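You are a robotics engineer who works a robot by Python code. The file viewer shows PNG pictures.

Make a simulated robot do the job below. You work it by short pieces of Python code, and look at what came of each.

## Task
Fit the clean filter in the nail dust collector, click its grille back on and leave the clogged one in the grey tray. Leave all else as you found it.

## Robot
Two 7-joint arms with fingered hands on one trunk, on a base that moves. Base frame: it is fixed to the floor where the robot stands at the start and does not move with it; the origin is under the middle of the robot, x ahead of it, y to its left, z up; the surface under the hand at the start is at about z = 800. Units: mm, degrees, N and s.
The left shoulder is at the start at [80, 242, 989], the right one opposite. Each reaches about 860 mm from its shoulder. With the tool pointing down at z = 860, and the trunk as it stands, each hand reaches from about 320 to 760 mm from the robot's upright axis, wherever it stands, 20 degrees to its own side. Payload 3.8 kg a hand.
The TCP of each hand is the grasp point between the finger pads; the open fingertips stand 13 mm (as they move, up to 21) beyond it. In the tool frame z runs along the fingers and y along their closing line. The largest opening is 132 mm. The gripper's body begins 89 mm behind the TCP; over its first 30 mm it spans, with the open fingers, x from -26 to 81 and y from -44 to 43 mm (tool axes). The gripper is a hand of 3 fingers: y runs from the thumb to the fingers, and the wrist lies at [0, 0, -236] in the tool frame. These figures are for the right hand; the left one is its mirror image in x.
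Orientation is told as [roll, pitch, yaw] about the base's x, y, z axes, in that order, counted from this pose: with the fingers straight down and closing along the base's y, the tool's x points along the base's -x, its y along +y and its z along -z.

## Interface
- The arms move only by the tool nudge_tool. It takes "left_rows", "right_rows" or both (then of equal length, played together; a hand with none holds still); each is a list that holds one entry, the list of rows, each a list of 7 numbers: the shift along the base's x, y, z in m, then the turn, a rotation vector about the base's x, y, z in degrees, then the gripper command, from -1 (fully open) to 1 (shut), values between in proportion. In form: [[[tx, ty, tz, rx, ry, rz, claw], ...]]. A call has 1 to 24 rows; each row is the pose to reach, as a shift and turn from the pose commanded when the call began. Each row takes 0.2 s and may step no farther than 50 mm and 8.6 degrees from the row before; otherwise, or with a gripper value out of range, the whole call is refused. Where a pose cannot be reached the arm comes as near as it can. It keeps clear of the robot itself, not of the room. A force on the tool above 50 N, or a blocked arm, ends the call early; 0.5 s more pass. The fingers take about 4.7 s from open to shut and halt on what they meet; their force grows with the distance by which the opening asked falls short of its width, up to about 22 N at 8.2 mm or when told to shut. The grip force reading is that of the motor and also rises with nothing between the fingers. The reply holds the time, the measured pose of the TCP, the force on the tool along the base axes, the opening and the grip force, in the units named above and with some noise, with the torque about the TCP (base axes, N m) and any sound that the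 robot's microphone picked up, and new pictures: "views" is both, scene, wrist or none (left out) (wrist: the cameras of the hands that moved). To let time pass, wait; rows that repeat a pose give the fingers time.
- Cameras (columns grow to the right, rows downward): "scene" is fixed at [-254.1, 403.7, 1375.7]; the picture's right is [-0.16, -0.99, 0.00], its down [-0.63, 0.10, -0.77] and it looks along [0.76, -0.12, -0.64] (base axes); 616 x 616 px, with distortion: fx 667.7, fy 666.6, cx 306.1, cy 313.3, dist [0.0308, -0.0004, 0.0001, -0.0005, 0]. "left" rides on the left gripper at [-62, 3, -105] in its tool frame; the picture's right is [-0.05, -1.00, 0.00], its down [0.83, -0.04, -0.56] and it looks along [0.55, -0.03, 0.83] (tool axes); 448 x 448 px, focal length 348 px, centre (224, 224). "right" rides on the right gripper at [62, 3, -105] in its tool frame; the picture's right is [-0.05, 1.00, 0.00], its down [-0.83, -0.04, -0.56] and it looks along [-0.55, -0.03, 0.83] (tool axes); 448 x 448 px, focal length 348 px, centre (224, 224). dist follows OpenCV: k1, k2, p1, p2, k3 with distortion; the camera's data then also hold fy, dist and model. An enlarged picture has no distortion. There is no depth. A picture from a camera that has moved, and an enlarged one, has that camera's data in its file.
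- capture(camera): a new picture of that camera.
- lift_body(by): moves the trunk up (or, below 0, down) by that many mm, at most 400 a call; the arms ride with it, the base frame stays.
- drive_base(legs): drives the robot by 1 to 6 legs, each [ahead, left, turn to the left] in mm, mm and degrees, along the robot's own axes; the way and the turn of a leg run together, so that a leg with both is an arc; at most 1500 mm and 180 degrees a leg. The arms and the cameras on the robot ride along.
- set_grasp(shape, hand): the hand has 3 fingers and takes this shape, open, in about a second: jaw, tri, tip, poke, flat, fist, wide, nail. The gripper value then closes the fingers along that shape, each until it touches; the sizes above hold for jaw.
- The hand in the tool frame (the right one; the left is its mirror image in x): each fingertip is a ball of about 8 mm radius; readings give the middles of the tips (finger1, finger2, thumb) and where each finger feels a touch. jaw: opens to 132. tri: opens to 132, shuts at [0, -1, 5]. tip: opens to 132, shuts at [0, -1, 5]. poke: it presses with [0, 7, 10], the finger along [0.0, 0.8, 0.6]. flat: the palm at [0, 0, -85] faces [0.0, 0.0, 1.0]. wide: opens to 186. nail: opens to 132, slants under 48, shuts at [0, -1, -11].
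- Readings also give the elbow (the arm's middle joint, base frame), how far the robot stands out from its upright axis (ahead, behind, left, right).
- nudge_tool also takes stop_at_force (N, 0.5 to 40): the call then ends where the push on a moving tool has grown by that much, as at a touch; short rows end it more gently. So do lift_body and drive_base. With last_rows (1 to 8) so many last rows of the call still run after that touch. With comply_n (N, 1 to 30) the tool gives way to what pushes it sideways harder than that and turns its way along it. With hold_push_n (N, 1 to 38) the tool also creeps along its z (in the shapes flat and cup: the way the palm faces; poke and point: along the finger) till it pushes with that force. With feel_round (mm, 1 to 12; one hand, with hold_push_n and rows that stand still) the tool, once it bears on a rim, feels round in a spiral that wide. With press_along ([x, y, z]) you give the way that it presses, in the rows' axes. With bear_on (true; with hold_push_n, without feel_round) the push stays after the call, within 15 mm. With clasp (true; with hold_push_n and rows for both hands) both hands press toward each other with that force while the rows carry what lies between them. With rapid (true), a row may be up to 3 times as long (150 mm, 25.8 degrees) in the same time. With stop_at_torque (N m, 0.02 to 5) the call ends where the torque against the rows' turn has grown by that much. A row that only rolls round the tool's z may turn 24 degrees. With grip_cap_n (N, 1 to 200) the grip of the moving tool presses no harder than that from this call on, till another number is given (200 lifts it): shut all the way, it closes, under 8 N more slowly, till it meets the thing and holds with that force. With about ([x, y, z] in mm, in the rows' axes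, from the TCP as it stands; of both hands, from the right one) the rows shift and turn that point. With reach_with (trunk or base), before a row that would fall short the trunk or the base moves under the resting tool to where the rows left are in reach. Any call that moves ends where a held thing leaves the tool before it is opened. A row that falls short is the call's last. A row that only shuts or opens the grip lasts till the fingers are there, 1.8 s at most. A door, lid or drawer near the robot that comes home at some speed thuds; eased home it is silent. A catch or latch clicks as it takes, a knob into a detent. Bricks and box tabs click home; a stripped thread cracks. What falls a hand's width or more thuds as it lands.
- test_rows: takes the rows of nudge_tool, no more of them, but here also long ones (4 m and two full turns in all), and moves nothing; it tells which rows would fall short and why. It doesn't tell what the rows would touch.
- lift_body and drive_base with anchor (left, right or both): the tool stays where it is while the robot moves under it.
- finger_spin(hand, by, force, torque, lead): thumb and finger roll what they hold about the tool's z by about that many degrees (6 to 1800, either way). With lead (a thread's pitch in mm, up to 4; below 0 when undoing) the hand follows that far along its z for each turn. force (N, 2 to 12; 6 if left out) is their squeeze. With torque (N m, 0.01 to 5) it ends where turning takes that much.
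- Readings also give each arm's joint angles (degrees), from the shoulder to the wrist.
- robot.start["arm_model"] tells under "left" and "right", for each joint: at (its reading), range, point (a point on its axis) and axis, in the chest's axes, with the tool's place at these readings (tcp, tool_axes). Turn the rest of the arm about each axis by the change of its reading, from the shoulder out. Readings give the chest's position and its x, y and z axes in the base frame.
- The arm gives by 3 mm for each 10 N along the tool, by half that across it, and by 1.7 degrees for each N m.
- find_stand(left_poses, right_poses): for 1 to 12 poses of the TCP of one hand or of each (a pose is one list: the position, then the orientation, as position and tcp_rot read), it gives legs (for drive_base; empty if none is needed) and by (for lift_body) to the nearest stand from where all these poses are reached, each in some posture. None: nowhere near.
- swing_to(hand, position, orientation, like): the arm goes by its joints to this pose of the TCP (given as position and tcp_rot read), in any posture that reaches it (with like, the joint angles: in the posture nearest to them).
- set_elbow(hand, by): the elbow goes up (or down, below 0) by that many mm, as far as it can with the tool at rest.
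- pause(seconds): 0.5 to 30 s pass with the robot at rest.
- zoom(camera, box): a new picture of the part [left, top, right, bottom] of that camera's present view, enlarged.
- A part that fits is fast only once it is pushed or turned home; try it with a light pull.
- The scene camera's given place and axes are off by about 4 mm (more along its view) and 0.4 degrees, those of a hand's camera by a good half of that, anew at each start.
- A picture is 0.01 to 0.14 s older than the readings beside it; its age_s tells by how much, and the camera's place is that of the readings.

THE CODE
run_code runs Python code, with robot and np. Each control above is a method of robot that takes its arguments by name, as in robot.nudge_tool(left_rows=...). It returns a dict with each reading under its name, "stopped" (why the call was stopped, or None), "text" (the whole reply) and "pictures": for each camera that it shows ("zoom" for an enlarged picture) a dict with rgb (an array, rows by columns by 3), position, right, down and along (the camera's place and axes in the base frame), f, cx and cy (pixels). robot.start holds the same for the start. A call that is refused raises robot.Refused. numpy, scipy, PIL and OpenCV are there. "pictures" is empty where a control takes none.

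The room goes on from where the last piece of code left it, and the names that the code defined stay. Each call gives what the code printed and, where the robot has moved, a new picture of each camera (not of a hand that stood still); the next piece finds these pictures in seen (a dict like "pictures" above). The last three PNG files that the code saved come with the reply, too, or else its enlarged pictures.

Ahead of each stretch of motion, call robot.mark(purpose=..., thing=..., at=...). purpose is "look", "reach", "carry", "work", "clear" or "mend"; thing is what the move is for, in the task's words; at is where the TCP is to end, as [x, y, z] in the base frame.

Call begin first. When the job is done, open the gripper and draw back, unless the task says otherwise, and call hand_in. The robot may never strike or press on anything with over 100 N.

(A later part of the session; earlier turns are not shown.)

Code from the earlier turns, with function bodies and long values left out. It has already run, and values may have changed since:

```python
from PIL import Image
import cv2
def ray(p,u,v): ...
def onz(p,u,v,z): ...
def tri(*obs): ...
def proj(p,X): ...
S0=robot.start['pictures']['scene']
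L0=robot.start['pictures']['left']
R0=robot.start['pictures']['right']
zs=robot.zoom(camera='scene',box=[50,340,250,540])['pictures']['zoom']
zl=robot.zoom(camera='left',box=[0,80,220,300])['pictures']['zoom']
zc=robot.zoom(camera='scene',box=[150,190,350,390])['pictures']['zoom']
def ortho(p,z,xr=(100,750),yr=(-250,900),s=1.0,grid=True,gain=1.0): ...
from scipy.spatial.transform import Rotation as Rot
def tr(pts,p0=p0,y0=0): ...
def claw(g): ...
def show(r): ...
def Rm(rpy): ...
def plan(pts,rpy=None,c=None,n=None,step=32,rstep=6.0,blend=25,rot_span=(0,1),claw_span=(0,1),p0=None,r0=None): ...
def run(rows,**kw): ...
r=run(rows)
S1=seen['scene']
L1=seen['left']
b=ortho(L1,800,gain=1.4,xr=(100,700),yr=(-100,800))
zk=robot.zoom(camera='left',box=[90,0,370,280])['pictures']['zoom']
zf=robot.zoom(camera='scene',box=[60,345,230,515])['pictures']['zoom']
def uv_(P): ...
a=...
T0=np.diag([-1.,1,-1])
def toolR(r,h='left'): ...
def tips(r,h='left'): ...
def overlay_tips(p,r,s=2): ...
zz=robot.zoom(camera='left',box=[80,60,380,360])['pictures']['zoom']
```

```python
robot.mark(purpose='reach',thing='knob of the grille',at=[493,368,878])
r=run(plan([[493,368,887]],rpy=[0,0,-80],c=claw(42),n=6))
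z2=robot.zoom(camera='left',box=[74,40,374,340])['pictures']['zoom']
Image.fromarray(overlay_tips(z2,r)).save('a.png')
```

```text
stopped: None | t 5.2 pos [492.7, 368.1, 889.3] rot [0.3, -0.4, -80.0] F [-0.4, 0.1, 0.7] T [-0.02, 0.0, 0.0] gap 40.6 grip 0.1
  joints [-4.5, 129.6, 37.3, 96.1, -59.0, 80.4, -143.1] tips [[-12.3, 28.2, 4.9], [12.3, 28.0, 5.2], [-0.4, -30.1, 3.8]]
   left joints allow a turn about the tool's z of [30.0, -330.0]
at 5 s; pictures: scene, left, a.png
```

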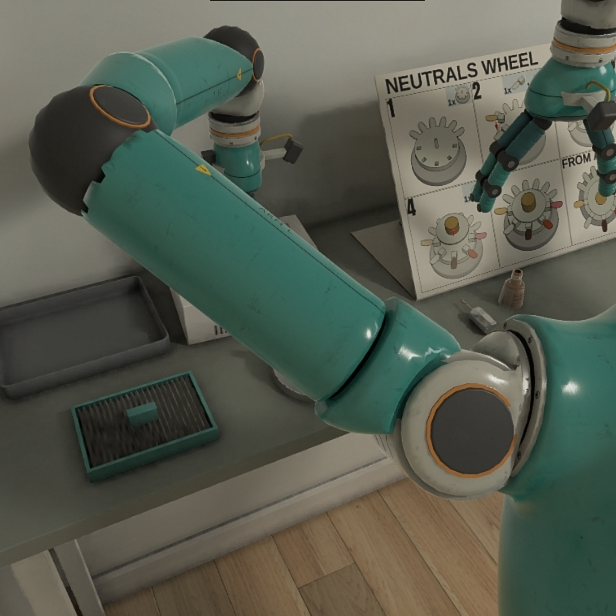

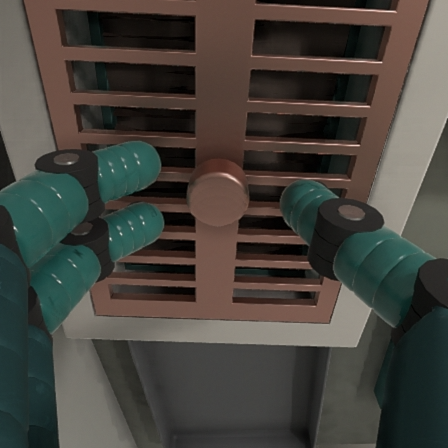

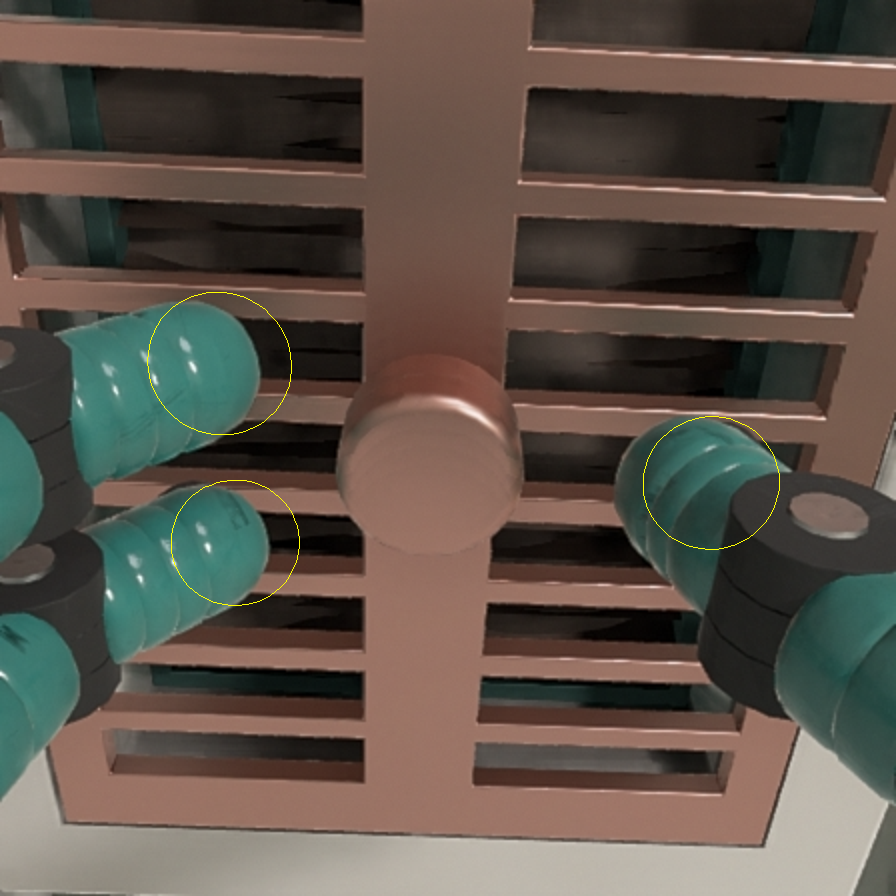

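```python
L2=seen['left'];r2=r
print('knob top',tri((zk,436/2,443/2),(z2,430/2,476/2)),tri((z2,430/2,476/2),(zc,287,171)))
print('grille near-left',tri((zk,699/2,783/2),(z2,764/2,845/2)),tri((L0,166,35),(z2,764/2,845/2)))
print('grille far-left',tri((z2,65/2,821/2),(zc,81,165)))
for z in (858,860,862,864):
    a=onz(z2,764/2,845/2,z);b=onz(z2,65/2,821/2,z);print(z,a.round(1),b.round(1),np.linalg.norm(a-b),np.degrees(np.arctan2(*(b-a)[[1,0]])), onz(zk,699/2,783/2,z).round(1))
for z in (876,878,880,882,884):
    print(z,np.linalg.norm(onz(z2,337/2,476/2,z)-onz(z2,523/2,476/2,z)),np.linalg.norm(onz(zk,370/2,440/2,z)-onz(zk,503/2,440/2,z)),onz(z2,430/2,476/2,z).round(1))
print(r['text'])
```

```text
knob top (array([497.6, 360.6, 900.9]), [0.4, 0.4]) (array([495.2, 369.8, 879.9]), [2.2, 2.2])
grille near-left (array([425.1, 429.5, 877. ]), [0.9, 0.9]) (array([422.9, 436.4, 871.4]), [1.0, 1.0])
grille far-left (array([540.6, 459.8, 865.4]), [3.9, 3.9])
858 [412.7 449.7 858. ] [545.2 474.2 858. ] 134.69911451333874 10.497387072920779 [415.5 442.  858. ]
860 [414.1 447.6 860. ] [544.6 471.8 860. ] 132.72982921343618 10.497387072920787 [416.4 440.6 860. ]
862 [415.5 445.5 862. ] [544.1 469.4 862. ] 130.76054391353352 10.497387072920779 [417.4 439.3 862. ]
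864 [416.9 443.5 864. ] [543.5 466.9 864. ] 128.7912586136309 10.497387072920764 [418.3 437.9 864. ]
876 24.35645620776661 23.184744836022354 [495.4 374.4 876. ]
878 23.946414857467502 22.93796734974211 [495.6 373.3 878. ]
880 23.5363735071684 22.69118986346199 [495.8 372.2 880. ]
882 23.126332156869292 22.44441237718185 [496.  371.1 882. ]
884 22.71629080657019 22.197634890901647 [496.2 370.  884. ]
time_s: 5.2
left_position: [492.7, 368.1, 889.3]
left_tcp_rot: [0.3, -0.4, -80.0]
left_ft_force: [-0.4, 0.1, 0.7]
left_wrist_torque: [-0.02, 0.0, 0.0]
left_finger_gap: 40.6
left_grasp_force: 0.1
left_shape: jaw
left_fingertips: [[-12.3, 28.2, 4.9], [12.3, 28.0, 5.2], [-0.4, -30.1, 3.8]]
left_joint angles: [-4.5, 129.6, 37.3, 96.1, -59.0, 80.4, -143.1]
left_elbow: [217.1, 480.1, 1155.3]
right_position: [370.3, 29.7, 1002.4]
right_tcp_rot: [-0.1, 0.0, -0.1]
right_ft_force: [0.2, 0.3, 0.4]
right_wrist_torque: [0.03, 0.02, -0.03]
right_finger_gap: 131.8
right_grasp_force: 0.1
right_shape: jaw
right_fingertips: [[12.1, 73.8, 5.0], [-12.2, 74.1, 5.3], [0.5, -75.7, 3.8]]
right_joint angles: [133.9, 34.2, -49.2, 101.5, 111.3, -115.0, 15.1]
right_elbow: [410.7, -234.3, 1100.9]
left joints allow a turn about the tool's z of: [30.0, -330.0]
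trunk travel left (down, up): [-301.0, 180.0]
robot x, y, heading: [0.4, 1.2, 0.3]
stands out: [559.0, 289.0, 559.0, 308.0]
chest position: [54.5, -0.9, 1002.3]
chest axes: [[0.844, 0.0, -0.5364], [0.0, 1.0, 0.0], [0.5364, 0.0, 0.844]]
at 5 s; pictures: none, as the robot has not moved
```

```python
def cam(p): return {k:(np.round(v,4) if k!='model' else v) for k,v in p.items() if k!='rgb'}
print(cam(z2));print(cam(L2))
q=robot.zoom(camera='left',box=[74,40,374,340]);z3=q['pictures']['zoom'];print(cam(z3));print(q.keys())
q=robot.capture(camera='left');print(q['text']);print(cam(q['pictures']['left']))
print(cam(zk),cam(L1))
Image.fromarray(z3['rgb']).resize((896,896),Image.BICUBIC).save('a.png')
```

```text
{'position': array([507.7, 308.4, 994.8]), 'right': array([-0.9741, -0.2259, -0.0049]), 'down': array([-0.191 ,  0.8118,  0.552 ]), 'along': array([-0.1207,  0.5386, -0.8339]), 'f': np.float64(519.7), 'cx': np.float64(224.0), 'cy': np.float64(274.8), 'age_s': np.float64(0.099)}
{'position': array([507.7, 308.4, 994.8]), 'right': array([-0.9741, -0.2259, -0.0049]), 'down': array([-0.191 ,  0.8118,  0.552 ]), 'along': array([-0.1207,  0.5386, -0.8339]), 'f': np.float64(348.0), 'cx': np.float64(224.0), 'cy': np.float64(224.0), 'age_s': np.float64(0.099)}
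{'position': array([507.7, 308.4, 994.8]), 'right': array([-0.9741, -0.2259, -0.0049]), 'down': array([-0.191 ,  0.8118,  0.552 ]), 'along': array([-0.1207,  0.5386, -0.8339]), 'f': np.float64(519.7), 'cx': np.float64(224.0), 'cy': np.float64(274.8), 'age_s': np.float64(0.099)}
dict_keys(['stopped', 'text', '1.49 times; it has an f, cx and cy of its own', 'pictures'])
taken
{'position': array([507.7, 308.4, 994.8]), 'right': array([-0.9741, -0.2259, -0.0049]), 'down': array([-0.191 ,  0.8118,  0.552 ]), 'along': array([-0.1207,  0.5386, -0.8339]), 'f': np.float64(348.0), 'cx': np.float64(224.0), 'cy': np.float64(224.0), 'age_s': np.float64(0.099)}
{'position': array([ 511.5,  302.3, 1063.9]), 'right': array([-9.753e-01, -2.213e-01, -3.000e-04]), 'down': array([-0.1835,  0.8084,  0.5593]), 'along': array([-0.1235,  0.5455, -0.829 ]), 'f': np.float64(556.8), 'cx': np.float64(214.4), 'cy': np.float64(358.4), 'age_s': np.float64(0.067)} {'position': array([ 511.5,  302.3, 1063.9]), 'right': array([-9.753e-01, -2.213e-01, -3.000e-04]), 'down': array([-0.1835,  0.8084,  0.5593]), 'along': array([-0.1235,  0.5455, -0.829 ]), 'f': np.float64(348.0), 'cx': np.float64(224.0), 'cy': np.float64(224.0), 'age_s': np.float64(0.067)}
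at 5 s; pictures: a.png
```

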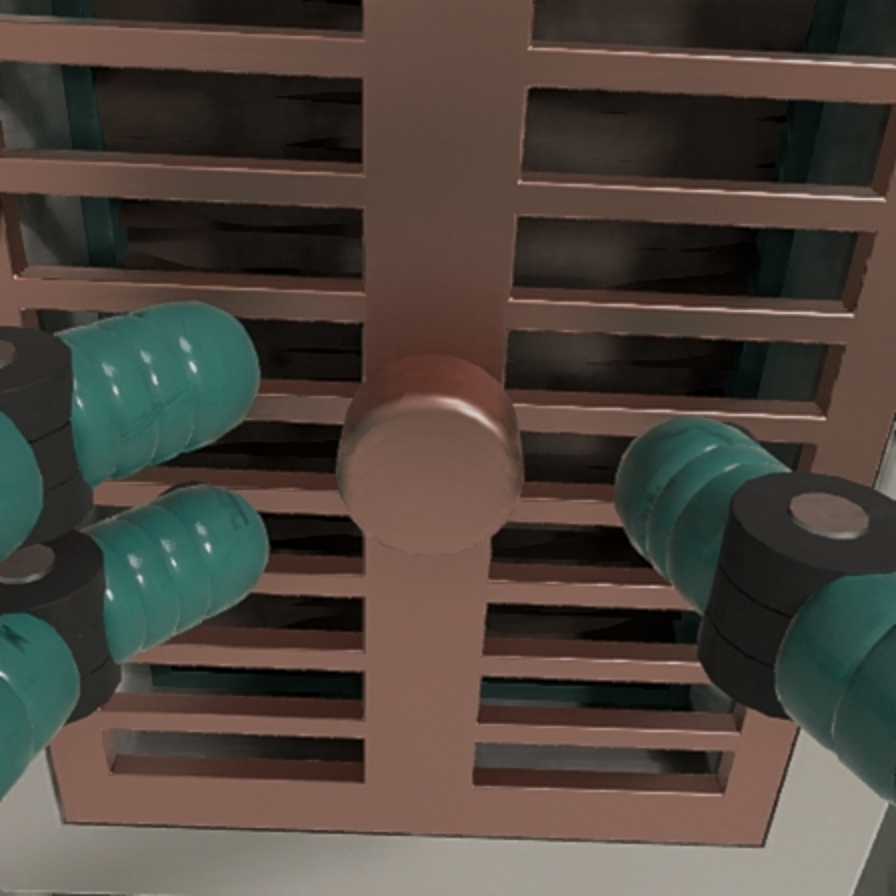

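```python
from scipy.optimize import least_squares
zg=robot.zoom(camera='scene',box=[60,345,230,515])['pictures']['zoom']
# views: name -> (kind, reading)
views={'S':('scene',None),'L0':('left',robot.start),'L1':('left',{'left_tcp_rot':[-0.1,0.3,-80.1]}),'L2':('left',r2)}
obs=[ # point, view, picture, u, v
('f_fl','S',zs,65,206),('f_fl','L0',zl,35,193),
('f_nl','S',zs,115,403),('f_nl','L0',zl,138,363),
('f_nr','S',zs,515,270),('f_nr','L0',zl,397,316),
('f_fr','S',zf,472,92),('f_fr','L0',zl,336,125),
('knob','S',zc,287,171),('knob','L1',zk,218,221.5),('knob','L2',z2,215,238),
('g_nl','L1',zk,349.5,391.5),('g_nl','L2',z2,382,422.5),('g_nl','L0',L0,166.5,35.5),
('g_fl','S',zc,81,165),('g_fl','L2',z2,32.5,410.5),
('s1','L1',zk,379/2,726/2),('s1','L2',z2,364/2,782/2),('s1','S',zc,132,222),
('s2','L1',zk,467/2,729/2),('s2','L2',z2,473/2,785/2),
('s3','L1',zk,663/2,735/2),('s3','L2',z2,720/2,793/2),('s3','L0',L0,184,15),
('c_nl','L0',L0,144.5,74),('c_nl','L2',L2,357,347),
('c_fl','S',zc,31,152),('c_fl','L2',L2,66,338),
('s4','L1',zk,389/2,223/2),('s4','L2',z2,363/2,35/2),
('s5','L1',zk,500/2,229/2),('s5','L2',z2,528/2,45/2),
]
def adj(p,dp,dr):
    q=dict(p);Rr=Rot.from_rotvec(np.radians(dr)).as_matrix()
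    q['position']=np.array(p['position'])+dp
    for k in('right','down','along'): q[k]=Rr@np.array(p[k])
    return q
def BA(obs,views,extra=None,verbose=True):
    names=sorted({o[0] for o in obs});vn=[v for v in views if v!='S']
    X0=[tri(*[(o[2],o[3],o[4]) for o in obs if o[0]==n])[0] for n in names]
    def corr(x,v,p):
        if v=='S': return adj(p,x[0:3],x[3:6])
        Rt=toolR(views[v][1]);i=12+6*vn.index(v)
        return adj(p,Rt@x[6:9]+x[i:i+3],Rt@x[9:12]+x[i+3:i+6])
    k=12+6*len(vn)
    def f(x):
        P=dict(zip(names,x[k:].reshape(-1,3)));res=[]
        for n,v,p,u,w in obs:
            sg=1.2 if v=='S' else 0.8
            res+=list((proj(corr(x,v,p),P[n])[0]-[u,w])/sg)
        res+=list(x[0:3]/4)+list(x[3:6]/0.35)+list(x[6:9]/2.2)+list(x[9:12]/0.2)
        for i in range(len(vn)): res+=list(x[12+6*i:15+6*i]/0.5)+list(x[15+6*i:18+6*i]/0.1)
        if extra: res+=extra(P,x)
        return np.array(res)
    s=least_squares(f,np.r_[np.zeros(k),np.ravel(X0)])
    sd=np.sqrt(np.diag(np.linalg.inv(s.jac.T@s.jac)))
    P=dict(zip(names,s.x[k:].reshape(-1,3)))
    if verbose:
        print('cost',s.cost,'scene',s.x[:6].round(2),'hand',s.x[6:12].round(2));print(s.x[12:k].reshape(-1,6).round(2))
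        for n,e in zip(names,sd[k:].reshape(-1,3)): print(n,P[n].round(1),e.round(1))
        print([(o[0],o[1],s.fun[2*i:2*i+2].round(1).tolist()) for i,o in enumerate(obs) if np.abs(s.fun[2*i:2*i+2]).max()>1.5])
    return s.x,P
def ex(P,x):
    g=['g_nl','g_fl','s1','s2','s3','s4','s5','c_nl','c_fl'];m=np.mean([P[n][2] for n in g])
    fl=['f_fl','f_nl','f_nr','f_fr'];m2=np.mean([P[n][2] for n in fl])
    return [(P[n][2]-m)/0.4 for n in g]+[(P[n][2]-m2)/0.3 for n in fl]
xb,P=BA(obs,views,ex)
```

```text
cost 576.1733055397999 scene [20.78  1.88  1.05 -1.63 -0.3  -0.03] hand [  4.21 -13.62  -0.62  -0.37   0.34  -0.17]
[[ 0.14 -0.28 -0.01  0.02 -0.01  0.07]
 [ 0.59 -3.55  2.71 -0.32 -0.13 -0.35]
 [-1.06  3.8  -2.72  0.42  0.07  0.32]]
c_fl [533.9 462.8 890.5] [1.3 1.3 2.5]
c_nl [400.  435.1 890. ] [0.8 1.2 2.5]
f_fl [299.7 562.3 835.4] [1.2 1.5 2.6]
f_fr [338.1 433.4 835.9] [0.9 1.1 2.5]
f_nl [208.6 536.9 835.7] [1.4 1.5 2.6]
f_nr [246.3 408.  836.1] [1.1 1.1 2.5]
g_fl [520.5 441.8 890.8] [1.2 1.2 2.5]
g_nl [419.3 421.4 890.4] [0.7 1.1 2.5]
knob [484.3 359.3 911.1] [0.9 0.9 2.4]
s1 [480.5 422.4 890.4] [0.9 1.1 2.4]
s2 [465.1 418.8 890.9] [0.9 1.1 2.5]
s3 [429.9 412.  890.7] [0.7 1.  2.5]
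s4 [497.9 330.6 890.6] [1.  0.7 2.5]
s5 [482.9 327.9 890.6] [0.9 0.7 2.5]
[('f_fl', 'S', [-0.2, -1.8]), ('knob', 'S', [-3.8, -6.5]), ('knob', 'L1', [3.0, 12.1]), ('knob', 'L2', [-0.3, -8.9]), ('g_nl', 'L1', [-6.3, 0.5]), ('g_nl', 'L2', [3.8, -0.1]), ('g_fl', 'S', [1.9, 3.9]), ('s1', 'L1', [4.9, 3.6]), ('s1', 'L2', [-3.1, -2.7]), ('s1', 'S', [0.1, -1.5]), ('s2', 'L1', [1.0, 2.4]), ('s2', 'L2', [-0.7, -2.1]), ('s3', 'L1', [-5.9, 1.5]), ('s3', 'L2', [4.2, -1.4]), ('c_nl', 'L0', [0.1, -2.0]), ('c_nl', 'L2', [1.7, 1.2]), ('c_fl', 'S', [2.1, 3.7]), ('c_fl', 'L2', [-1.8, 2.3]), ('s4', 'L1', [3.2, -9.4]), ('s4', 'L2', [-2.1, 5.7]), ('s5', 'L1', [-1.4, -10.2]), ('s5', 'L2', [0.7, 6.2])]
at 5 s; pictures: 037_zoom.png
```

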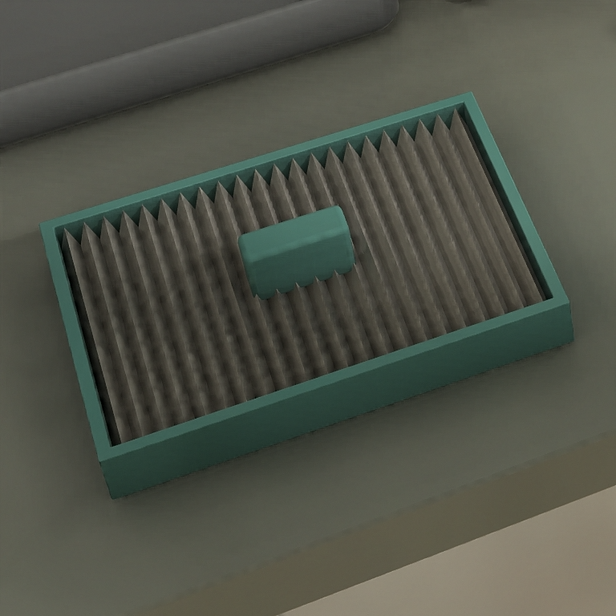

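```python
obs=[o for o in obs if o[0] not in('s4','s5')]+[('s4','L1',zk,391/2,124/2),('s4','L2',z2,363/2,35/2),('s5','L1',zk,506/2,131/2),('s5','L2',z2,528/2,45/2)]
xb,P=BA(obs,views,ex)
```

```text
cost 10.529350080973167 scene [ 0.34 -0.93  0.63 -0.07 -0.51  0.08] hand [ 1.48 -1.18  0.31 -0.1   0.1   0.08]
[[ 0.   -0.06  0.04  0.02 -0.01  0.01]
 [ 0.24  0.82  0.08  0.11 -0.04 -0.01]
 [-0.25 -0.75 -0.13 -0.07  0.04 -0.02]]
c_fl [555.1 479.5 872.1] [1.5 1.5 2.6]
c_nl [399.5 450.4 872.1] [0.8 1.3 2.6]
f_fl [299.1 581.2 822.4] [1.2 1.7 2.6]
f_fr [337.2 447.5 822.4] [0.9 1.2 2.6]
f_nl [204.6 554.8 822.6] [1.5 1.6 2.6]
f_nr [241.5 421.3 822.7] [1.1 1.2 2.6]
g_fl [539.9 457.2 872.2] [1.3 1.4 2.6]
g_nl [421.5 435.5 872. ] [0.8 1.2 2.6]
knob [495.3 367.7 888.8] [1.  0.9 2.6]
s1 [491.8 436.1 872.1] [1.  1.2 2.5]
s2 [473.9 432.8 872. ] [0.9 1.2 2.6]
s3 [433.2 425.3 871.9] [0.8 1.1 2.6]
s4 [512.  326.1 872.1] [1.1 0.7 2.6]
s5 [494.7 323.1 872.1] [1.  0.7 2.6]
[]
at 5 s; pictures: none, as the robot has not moved
```

```python
cmd={'p':np.array([491.4,368.3,889.2])}
robot.mark(purpose='reach',thing='knob of the grille',at=[493,368,888])
rows=[[0.0003,0,-0.001,0,0,0,claw(34)],[0.0003,0,-0.0015,0,0,0,claw(28)],[0.0003,0,-0.0015,0,0,0,1.0]]
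r=run(rows)
print(r['text'])
```

```text
stopped: None | t 7.5 pos [493.3, 367.4, 886.2] rot [0.3, -0.4, -80.0] F [-2.6, 0.3, -0.6] T [0.0, -0.01, -0.03] gap 12.5 grip 17.9
  joints [-4.7, 129.5, 37.2, 96.3, -59.1, 80.0, -143.0] tips [[-12.2, 12.4, 4.7], [11.9, 13.8, 5.6], [-1.0, -15.1, 4.8]]
   left_touch [[-7.9, 8.1, 4.3], [7.5, 10.2, 5.0], [0.5, -9.1, 3.6]]
   left joints allow a turn about the tool's z of [30.0, -330.0]
time_s: 7.5
left_position: [493.3, 367.4, 886.2]
left_tcp_rot: [0.3, -0.4, -80.0]
left_ft_force: [-2.6, 0.3, -0.6]
left_wrist_torque: [0.0, -0.01, -0.03]
left_finger_gap: 12.5
left_grasp_force: 17.9
left_shape: jaw
left_fingertips: [[-12.2, 12.4, 4.7], [11.9, 13.8, 5.6], [-1.0, -15.1, 4.8]]
left_touch: [[-7.9, 8.1, 4.3], [7.5, 10.2, 5.0], [0.5, -9.1, 3.6]]
left_joint angles: [-4.7, 129.5, 37.2, 96.3, -59.1, 80.0, -143.0]
left_elbow: [216.4, 478.9, 1156.9]
right_position: [370.2, 29.7, 1002.4]
right_tcp_rot: [-0.1, 0.0, -0.1]
right_ft_force: [-1.0, 0.5, 0.3]
right_wrist_torque: [-0.03, 0.04, -0.01]
right_finger_gap: 131.8
right_grasp_force: 0.1
right_shape: jaw
right_fingertips: [[12.1, 73.8, 5.0], [-12.2, 74.1, 5.3], [0.5, -75.7, 3.8]]
right_joint angles: [133.9, 34.2, -49.2, 101.5, 111.3, -115.0, 15.1]
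right_elbow: [410.7, -234.3, 1100.9]
left joints allow a turn about the tool's z of: [30.0, -330.0]
trunk travel left (down, up): [-301.0, 180.0]
robot x, y, heading: [0.4, 1.2, 0.3]
stands out: [549.0, 289.0, 560.0, 308.0]
chest position: [54.5, -0.9, 1002.3]
chest axes: [[0.844, 0.0, -0.5363], [0.0, 1.0, 0.0], [0.5363, 0.0, 0.844]]
at 8 s; pictures: scene, left
```

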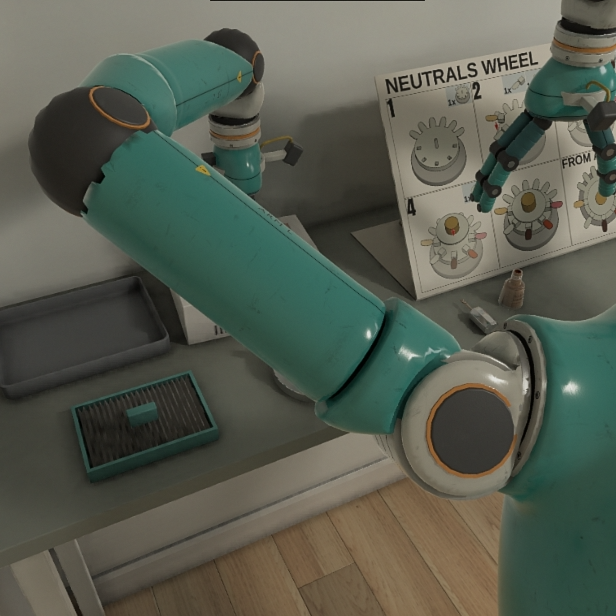

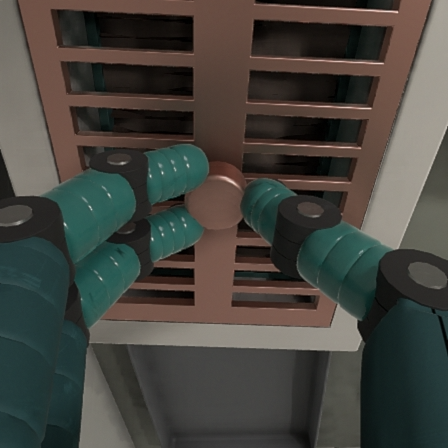

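```python
L3=seen['left'];S3=seen['scene'];r3=r
robot.mark(purpose='work',thing='grille, pulled out of its catch',at=[493,367,906])
rows=[[0,0,z/1000,0,0,0,1.0] for z in (2,5,9,14,20)]
r=run(rows,stop_at_force=25)
```

```text
stopped: None | t 9.0 pos [492.3, 367.9, 907.6] rot [0.3, -0.4, -80.0] F [-0.2, 0.4, -0.1] T [0.0, -0.02, -0.01] gap 11.8 grip 22.2
  joints [-2.6, 129.8, 37.8, 94.7, -58.1, 83.1, -143.5] tips [[-12.2, 12.4, 4.7], [12.2, 13.6, 5.5], [0.2, -14.1, 4.2]]
   left_touch [[-8.2, 8.5, 4.9], [7.3, 10.1, 4.9], [0.5, -8.5, 4.1]]
   left joints allow a turn about the tool's z of [30.0, -330.0]
   heard pop
at 9 s; pictures: scene, left
```

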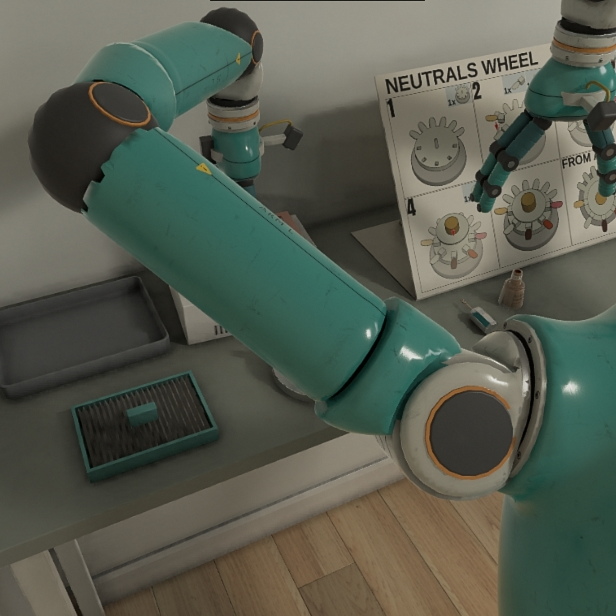

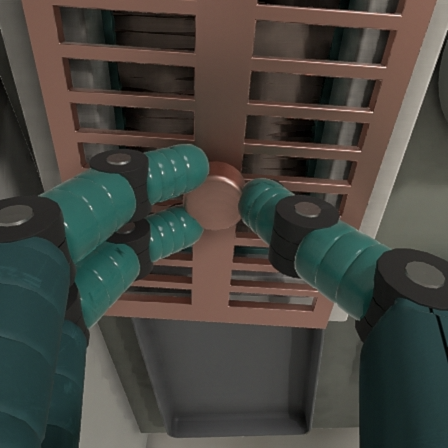

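```python
L4=seen['left'];r4=r
def cS(p): return adj(p,xb[0:3],xb[3:6])
def cL(p,r): Rt=toolR(r);return adj(p,Rt@xb[6:9],Rt@xb[9:12])
print('poster corner',tri((cS(S0),417,300),(R0,345,156)))
print('bottle top',tri((cS(S0),517,272),(R0,203,162)))
print('filter bottom nl',[onz(cS(zs),126,439,z).round() for z in (798,802,806)])
def rect(c,yaw,a,b,z):
    t=np.radians(yaw);u=np.array([np.cos(t),np.sin(t),0]);v=np.array([-np.sin(t),np.cos(t),0]);c=np.array([c[0],c[1],z])
    return np.array([c+sa*a/2*u+sb*b/2*v for sa,sb in((1,1),(1,-1),(-1,-1),(-1,1))])
xr=(200,560);yr=(-60,400);s=1.5
ims=[ortho(cS(S0),802,xr,yr,s,gain=1.4),ortho(cL(L0,robot.start),802,xr,yr,s,gain=1.4),ortho(R0,802,xr,yr,s,gain=1.4),ortho(cS(seen['scene']),802,xr,yr,s,gain=1.4)]
G=rect((343,157),15,160,121,802)
for im in ims:
    cv2.polylines(im,[np.stack([(yr[1]-G[:,1])*s,(xr[1]-G[:,0])*s],1).astype(np.int32)],True,(255,0,0),1)
Image.fromarray(np.vstack([np.hstack(ims[:2]),np.hstack(ims[2:])])).save('a.png')
pl=np.array(r['left_position'])
for dy in (-0.1,-0.15):
    lr=[[*((np.array(p[:3])-pl)/1000),0,0,p[3]+80,1] for p in [[480,360,935,-80],[343,157,920,15],[343,157,820,15]]]
    rr=[[0,-0.02,0,0,0,0,-1],[0,dy,0,0,0,0,-1],[0,dy,0,0,0,0,-1]]
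    print(robot.test_rows(left_rows=[lr],right_rows=[rr])['text'])
print(robot.test_rows(left_rows=[lr])['text'])
```

```text
poster corner (array([438.6, 136.3, 810.6]), [2.0, 2.0])
bottle top (array([415.4,  11.9, 861. ]), [1.9, 1.9])
filter bottom nl [array([209., 557., 798.]), array([206., 556., 802.]), array([203., 555., 806.])]
every row is in reach
left fingertips at the last pose, as now bent (base frame): [[352.0, 172.0, 815.0], [328.0, 168.0, 814.0], [347.0, 144.0, 815.0]]
right fingertips at the last pose, as now bent (base frame): [[359.0, 4.0, 997.0], [383.0, 4.0, 997.0], [371.0, -145.0, 998.0]]
every row is in reach
left fingertips at the last pose, as now bent (base frame): [[352.0, 172.0, 815.0], [328.0, 168.0, 814.0], [347.0, 144.0, 815.0]]
right fingertips at the last pose, as now bent (base frame): [[359.0, -46.0, 997.0], [383.0, -46.0, 997.0], [371.0, -195.0, 998.0]]
every row is in reach
left fingertips at the last pose, as now bent (base frame): [[352.0, 172.0, 815.0], [328.0, 168.0, 814.0], [347.0, 144.0, 815.0]]
at 9 s; pictures: scene, a.png
```

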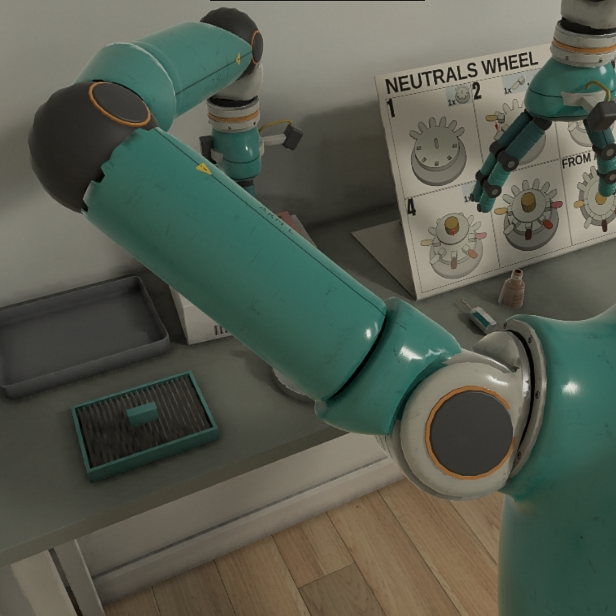

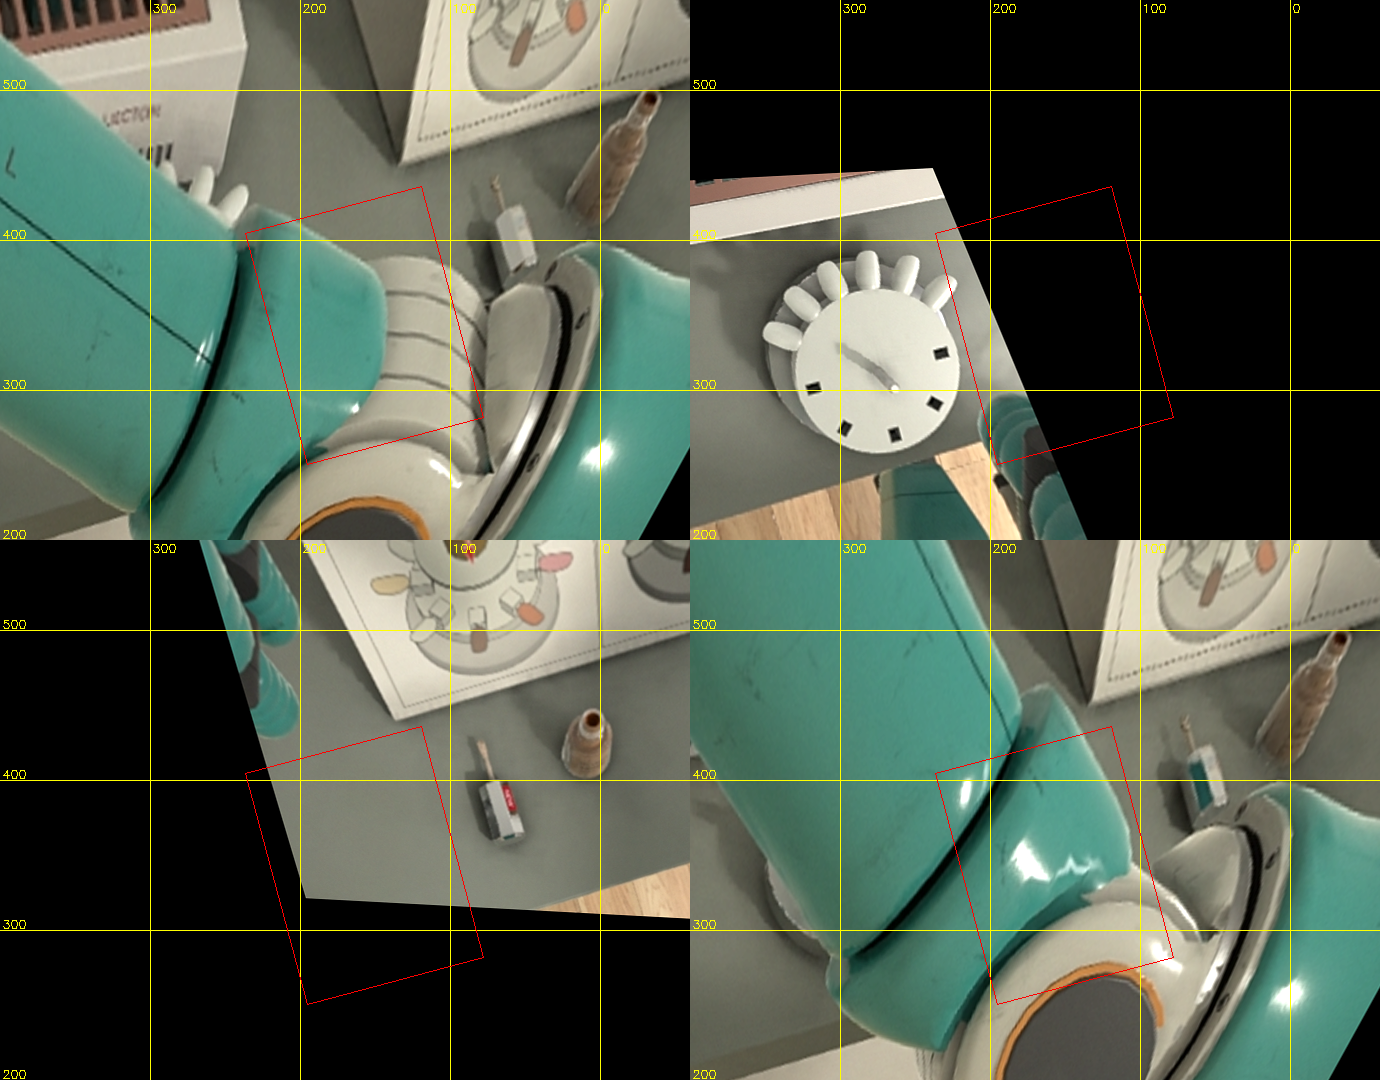

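```python
robot.mark(purpose='carry',thing='grille, to the free spot on the table',at=[341,158,821])
rows=plan([[485,362,928],[395,285,928],[341,158,922],[341,158,845]],rpy=[0,0,14.5],n=22,rot_span=(0.04,0.80),blend=40)
n=len(rows)
rr=[[0,-0.09*(0.5-0.5*np.cos(np.pi*min(1,(i+1)/10))),0,0,0,0,-1.0] for i in range(n)]
A=np.array(rows);print(np.abs(np.diff(A[:,5])).max())
print(robot.test_rows(left_rows=[rows],right_rows=[rr])['text'])
r=run(rows,right_rows=[rr]);print(r['left_elbow'],r['right_position'],r['right_elbow'])
```

```text
6.095091131632628
every row is in reach
left fingertips at the last pose, as now bent (base frame): [[350.0, 173.0, 839.0], [326.0, 169.0, 839.0], [345.0, 145.0, 840.0]]
right fingertips at the last pose, as now bent (base frame): [[359.0, 14.0, 997.0], [383.0, 14.0, 997.0], [371.0, -135.0, 998.0]]
stopped: None | t 13.8 pos [341.8, 158.3, 843.7] rot [-0.3, 0.4, 14.4] F [0.3, -0.8, -0.6] T [0.02, -0.02, -0.01] gap 11.8 grip 22.6
  joints [-8.7, 142.3, 56.3, 133.8, -59.9, 64.7, 0.2] tips [[-12.2, 12.4, 4.7], [12.2, 13.6, 5.5], [0.2, -14.1, 4.2]]
   left_touch [[-8.0, 8.3, 4.9], [8.4, 9.7, 4.8], [0.7, -9.4, 4.1]]
   left joints allow a turn about the tool's z of [180.0, -170.0]
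   right joints allow a turn about the tool's z of [180.0, -180.0]
[252.1, 422.8, 1194.7] [371.5, -60.7, 1002.0] [370.2, -346.4, 1154.8]
at 14 s; pictures: scene, right, left
```

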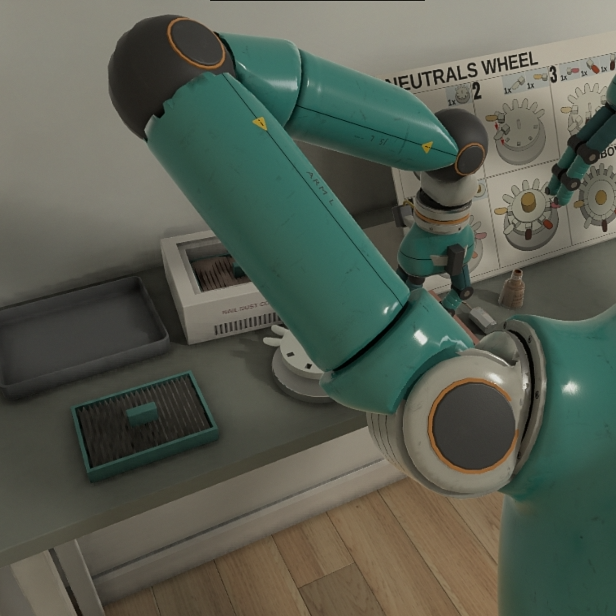

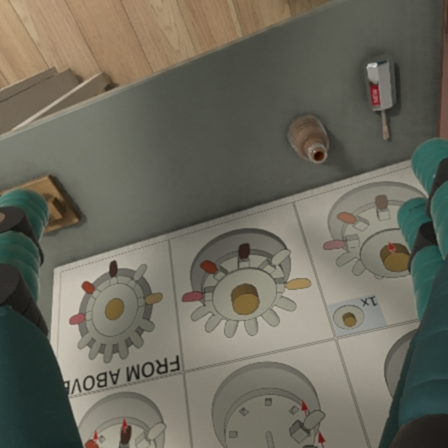

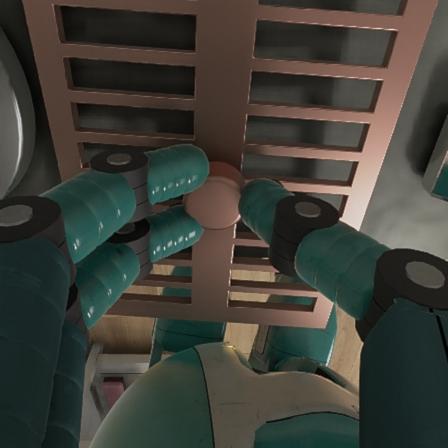

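```python
S5=seen['scene'];L5=seen['left'];r5=r
pc=cL(L5,r)
print('wheel',uv_(onz(pc,35,140,808)),'cap',uv_(onz(pc,423,185,812)),'edge',uv_(onz(pc,160,263,802)),'grille',uv_(r['left_position']))
rows=[[0,0,-z/1000,0,0,0,1.0] for z in (5,10,15,18,20,22,24,26,28,30,32)]
r=run(rows,stop_at_force=2.5)
```

```text
wheel [376. 143.] cap [364. -27.] edge [305.  95.] grille [371.  64.]
stopped: stopped in row 7 (left hand): the force on the tool changed by as much as was asked; the commanded pose now lies on the row's line, as far along as the tool got | t 15.7 pos [341.8, 159.2, 825.2] rot [-0.2, 0.4, 14.3] F [0.6, -0.2, 0.0] T [0.02, 0.03, 0.03] gap 12.5 grip 22.0
  joints [-14.6, 142.4, 58.7, 134.6, -64.8, 63.8, 3.0] tips [[-12.2, 12.4, 4.7], [12.2, 12.9, 4.8], [0.2, -14.1, 4.2]]
   left_touch [[-7.9, 8.1, 5.9], [8.1, 9.6, 4.5], [0.9, -8.8, 3.9]]
   left joints allow a turn about the tool's z of [180.0, -170.0]
   stopped in row 7 (left hand) the force on the tool changed by as much as was asked; the commanded pose now lies on the row's line, as far along as the tool got
at 16 s; pictures: scene, left
```

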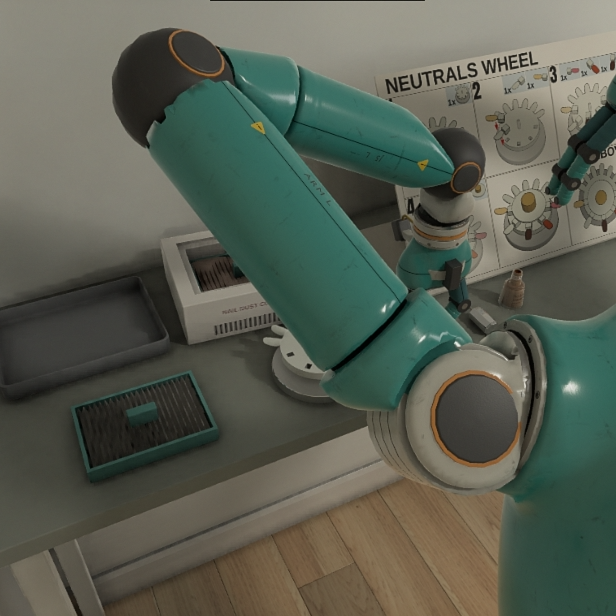

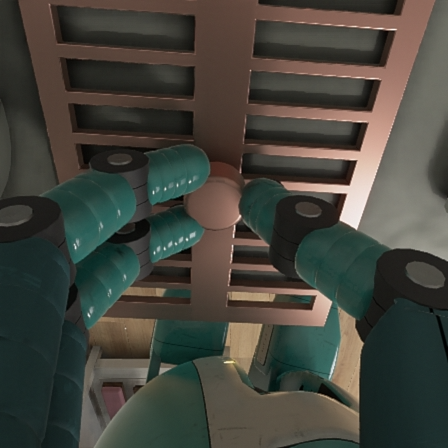

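```python
L6=seen['left'];r6=r
robot.mark(purpose='clear',thing='grille',at=[342,159,880])
r=run([[0,0,-0.0005,0,0,0,claw(38)]])
L7=robot.capture(camera='left')['pictures']['left'];r7=r
robot.mark(purpose='reach',thing='clogged filter',at=[494,368,925])
rows=plan([[342,159,915],[400,285,928],[493.5,368,925]],rpy=[0,0,-79.6],n=20,rot_span=(0.15,1),blend=40)
print(np.abs(np.diff(np.array(rows)[:,5])).max())
r=run(rows)
Image.fromarray(L7['rgb']).save('a.png')
z8=robot.zoom(camera='left',box=[60,0,400,340])['pictures']['zoom'];r8=r
Image.fromarray(z8['rgb']).resize((896,896),Image.BICUBIC).save('b.png')
```

```text
stopped: None | t 16.9 pos [341.2, 159.8, 824.0] rot [-0.3, 0.4, 14.3] F [-0.1, -0.4, 0.0] T [-0.02, 0.01, 0.0] gap 39.1 grip 0.1
  joints [-14.7, 142.4, 58.6, 134.6, -65.0, 63.6, 3.1] tips [[-11.6, 26.7, 4.4], [11.8, 26.4, 4.9], [0.0, -28.1, 4.7]]
   left joints allow a turn about the tool's z of [180.0, -170.0]
6.003861401641089
stopped: None | t 21.4 pos [493.5, 367.4, 923.6] rot [-0.1, 0.0, -79.3] F [-0.9, -0.2, -0.2] T [-0.01, 0.02, -0.03] gap 39.0 grip 0.1
  joints [-19.2, 126.5, 61.9, 91.9, -64.4, 92.1, -139.7] tips [[-11.6, 26.7, 4.4], [11.8, 26.4, 4.9], [0.0, -28.1, 4.7]]
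   left joints allow a turn about the tool's z of [30.0, -320.0]
at 21 s; pictures: scene, left, a.png, b.png
```

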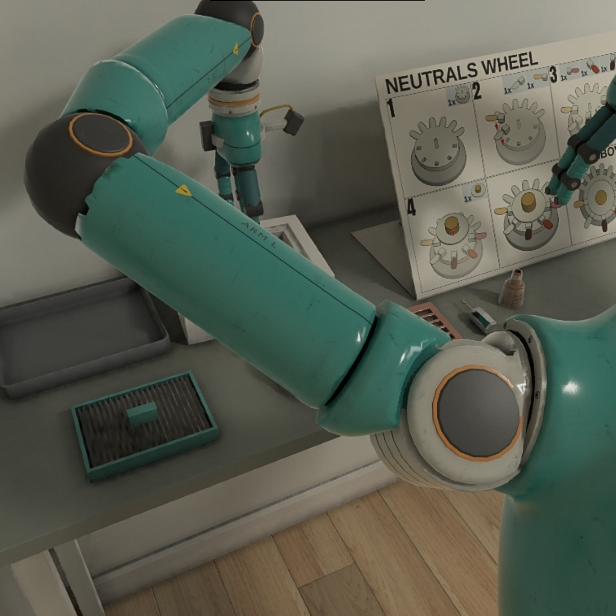

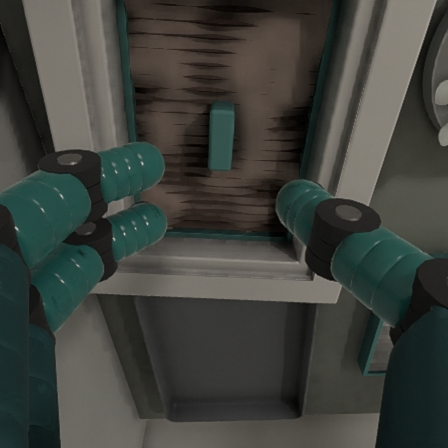

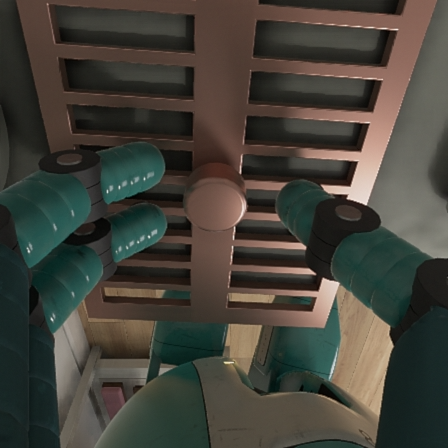

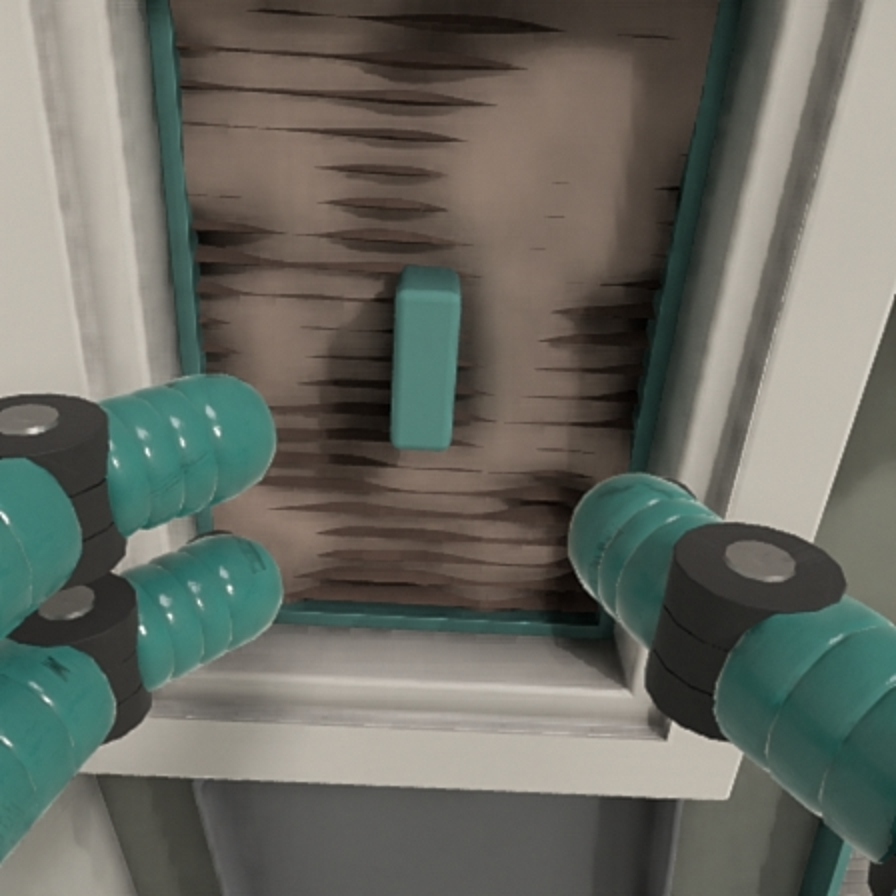

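```python
L8=seen['left']
p8=cL(z8,r8)
for z in (838,842,846,850):
    a=onz(p8,148/2,0,z);b=onz(p8,181/2,370/2,z);c=onz(p8,741/2,0,z);d=onz(p8,650/2,465/2,z);e=onz(p8,280/2,622/2,z);f=onz(p8,608/2,639/2,z)
    n=np.array([np.cos(np.radians(10.4)),np.sin(np.radians(10.4)),0]);m=np.array([-n[1],n[0],0]);C=np.array([495.3,367.7,0])
    print(z,[round(float((q-C)@n),1) for q in(a,b,c,d)],[round(float((q-C)@m),1) for q in(e,f)])
for z in (852,856,860,864):
    cs=np.array([onz(p8,u/2,v/2,z) for u,v in((396,292),(460,294),(451,450),(391,448))]);print(z,cs.mean(0).round(1),np.linalg.norm(cs[0]-cs[1]).round(1),np.linalg.norm(cs[1]-cs[2]).round(1))
zt=robot.zoom(camera='scene',box=[92,365,192,465])['pictures']['zoom'];Image.fromarray(zt['rgb']).save('a.png')
Image.fromarray(zl['rgb'][200:320,160:280]).resize((720,720),Image.BICUBIC).save('b.png')
zy=robot.zoom(camera='scene',box=[0,240,200,440])['pictures']['zoom'];Image.fromarray(zy['rgb']).save('c.png')
```

```text
838 [49.9, 50.6, -53.2, -54.0] [75.4, 76.1]
842 [48.9, 49.6, -52.1, -52.9] [72.5, 73.2]
846 [47.8, 48.5, -51.0, -51.7] [69.6, 70.3]
850 [46.8, 47.5, -49.8, -50.6] [66.7, 67.3]
852 [493.4 370.2 852. ] 12.1 32.3
856 [493.7 368.8 856. ] 11.9 31.6
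860 [494.  367.3 860. ] 11.6 30.8
864 [494.3 365.9 864. ] 11.3 30.1
at 21 s; pictures: a.png, b.png, c.png
```

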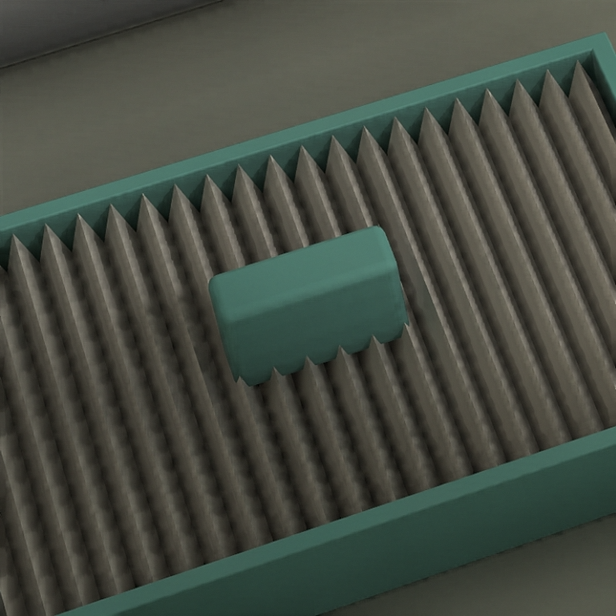

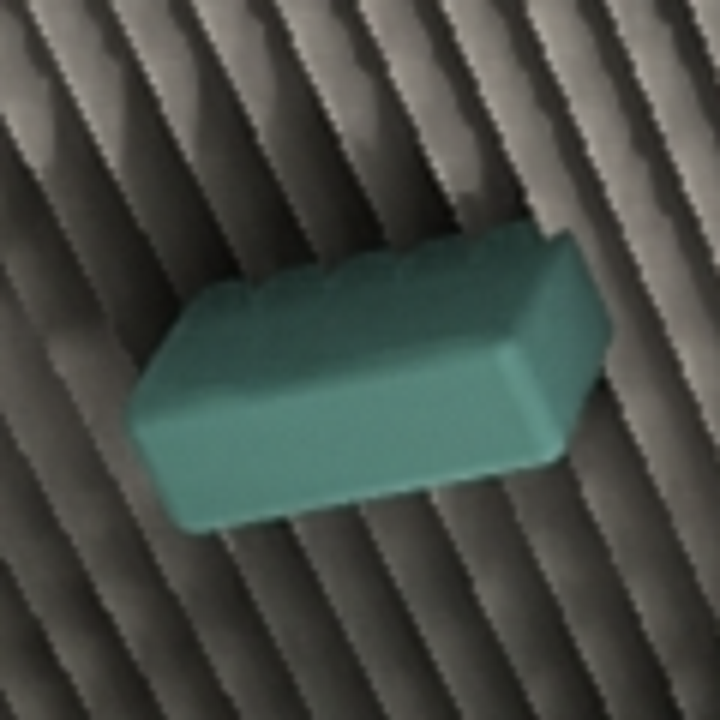

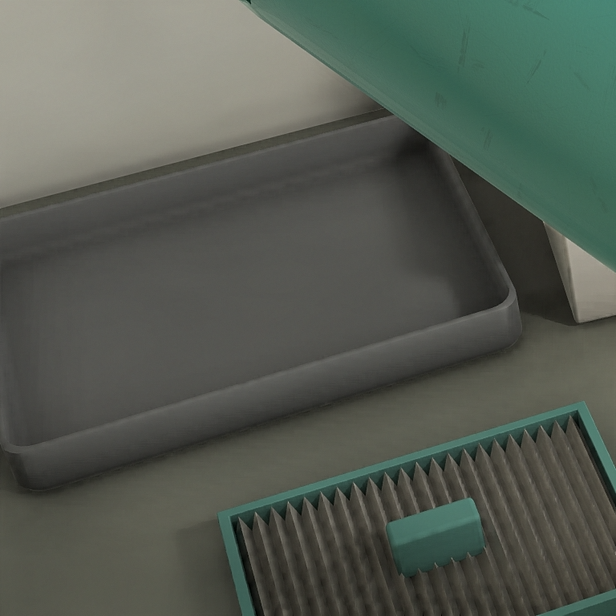

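```python
pl0=cL(zl,robot.start)
def q_(u,v): return (pl0,160+u/6,200+v/6)
for s_,l_ in (((207,277),(128,420)),((383,223),(510,342)),((395,266),(565,458)),((218,318),(185,538))):
    print(tri((cS(zt),*s_),q_(*l_)))
for z in (822,826,830):
    T=np.array([onz(cS(zy),8,455,z),onz(cS(zy),520,298,z),onz(cS(S5),139,274,z)])
    print(z,T.round(),((T[0]+T[2])/2).round(),np.linalg.norm(T[0]-T[1]).round(),np.linalg.norm(T[2]-T[1]).round(),np.degrees(np.arctan2(*(T[0]-T[1])[[1,0]])).round(1),onz(cL(L0,robot.start),128,72,z).round(),onz(cL(L8,r8),165,421,z).round(),onz(cL(L8,r8),302,417,z).round())
```

```text
(array([271. , 517.8, 835.9]), [0.3, 0.3])
(array([279.4, 487.7, 836. ]), [0.3, 0.3])
(array([269. , 485.3, 835.4]), [0.0, 0.0])
(array([260.6, 515.2, 836. ]), [0.4, 0.4])
822 [[342. 663. 822.]
 [403. 472. 822.]
 [548. 515. 822.]] [445. 589. 822.] 200.0 151.0 107.7 [391. 473. 822.] [477. 718. 822.] [328. 673. 822.]
826 [[338. 661. 826.]
 [398. 472. 826.]
 [542. 514. 826.]] [440. 588. 826.] 199.0 150.0 107.7 [391. 472. 826.] [478. 710. 826.] [332. 666. 826.]
830 [[334. 659. 830.]
 [394. 471. 830.]
 [536. 514. 830.]] [435. 586. 830.] 197.0 149.0 107.7 [392. 471. 830.] [478. 702. 830.] [335. 658. 830.]
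at 21 s; pictures: none, as the robot has not moved
```

```python
robot.mark(purpose='reach',thing='tab of the clogged filter',at=[493,367,861])
r=run(plan([[492.9,367.2,871]],c=claw(29),n=5))
dz=r['left_position'][2]-860.5
r=run([[0,0,-dz*t/1000,0,0,0,claw(29)] for t in (0.4,0.75,1.0)],stop_at_force=2.5)
z9=robot.zoom(camera='left',box=[74,40,374,340])['pictures']['zoom'];r9=r
Image.fromarray(overlay_tips(z9,r)).save('a.png')
```

```text
stopped: None | t 22.8 pos [493.0, 366.9, 872.7] rot [0.0, 0.1, -79.2] F [0.8, -0.4, 1.3] T [-0.02, -0.04, 0.01] gap 29.6 grip 0.2
  joints [-22.8, 125.8, 58.5, 96.1, -66.4, 84.2, -138.8] tips [[-12.0, 21.7, 4.4], [11.7, 21.8, 4.5], [-0.2, -24.3, 3.7]]
   left joints allow a turn about the tool's z of [30.0, -310.0]
stopped: None | t 23.7 pos [494.5, 367.1, 860.2] rot [0.0, 0.0, -79.2] F [0.0, -1.2, -0.1] T [0.01, 0.0, -0.01] gap 29.6 grip 0.1
  joints [-23.8, 125.7, 57.7, 96.7, -66.8, 82.3, -138.8] tips [[-12.0, 21.7, 4.4], [11.7, 21.8, 4.5], [-0.2, -24.3, 3.7]]
   left joints allow a turn about the tool's z of [30.0, -310.0]
at 24 s; pictures: scene, left, a.png
```

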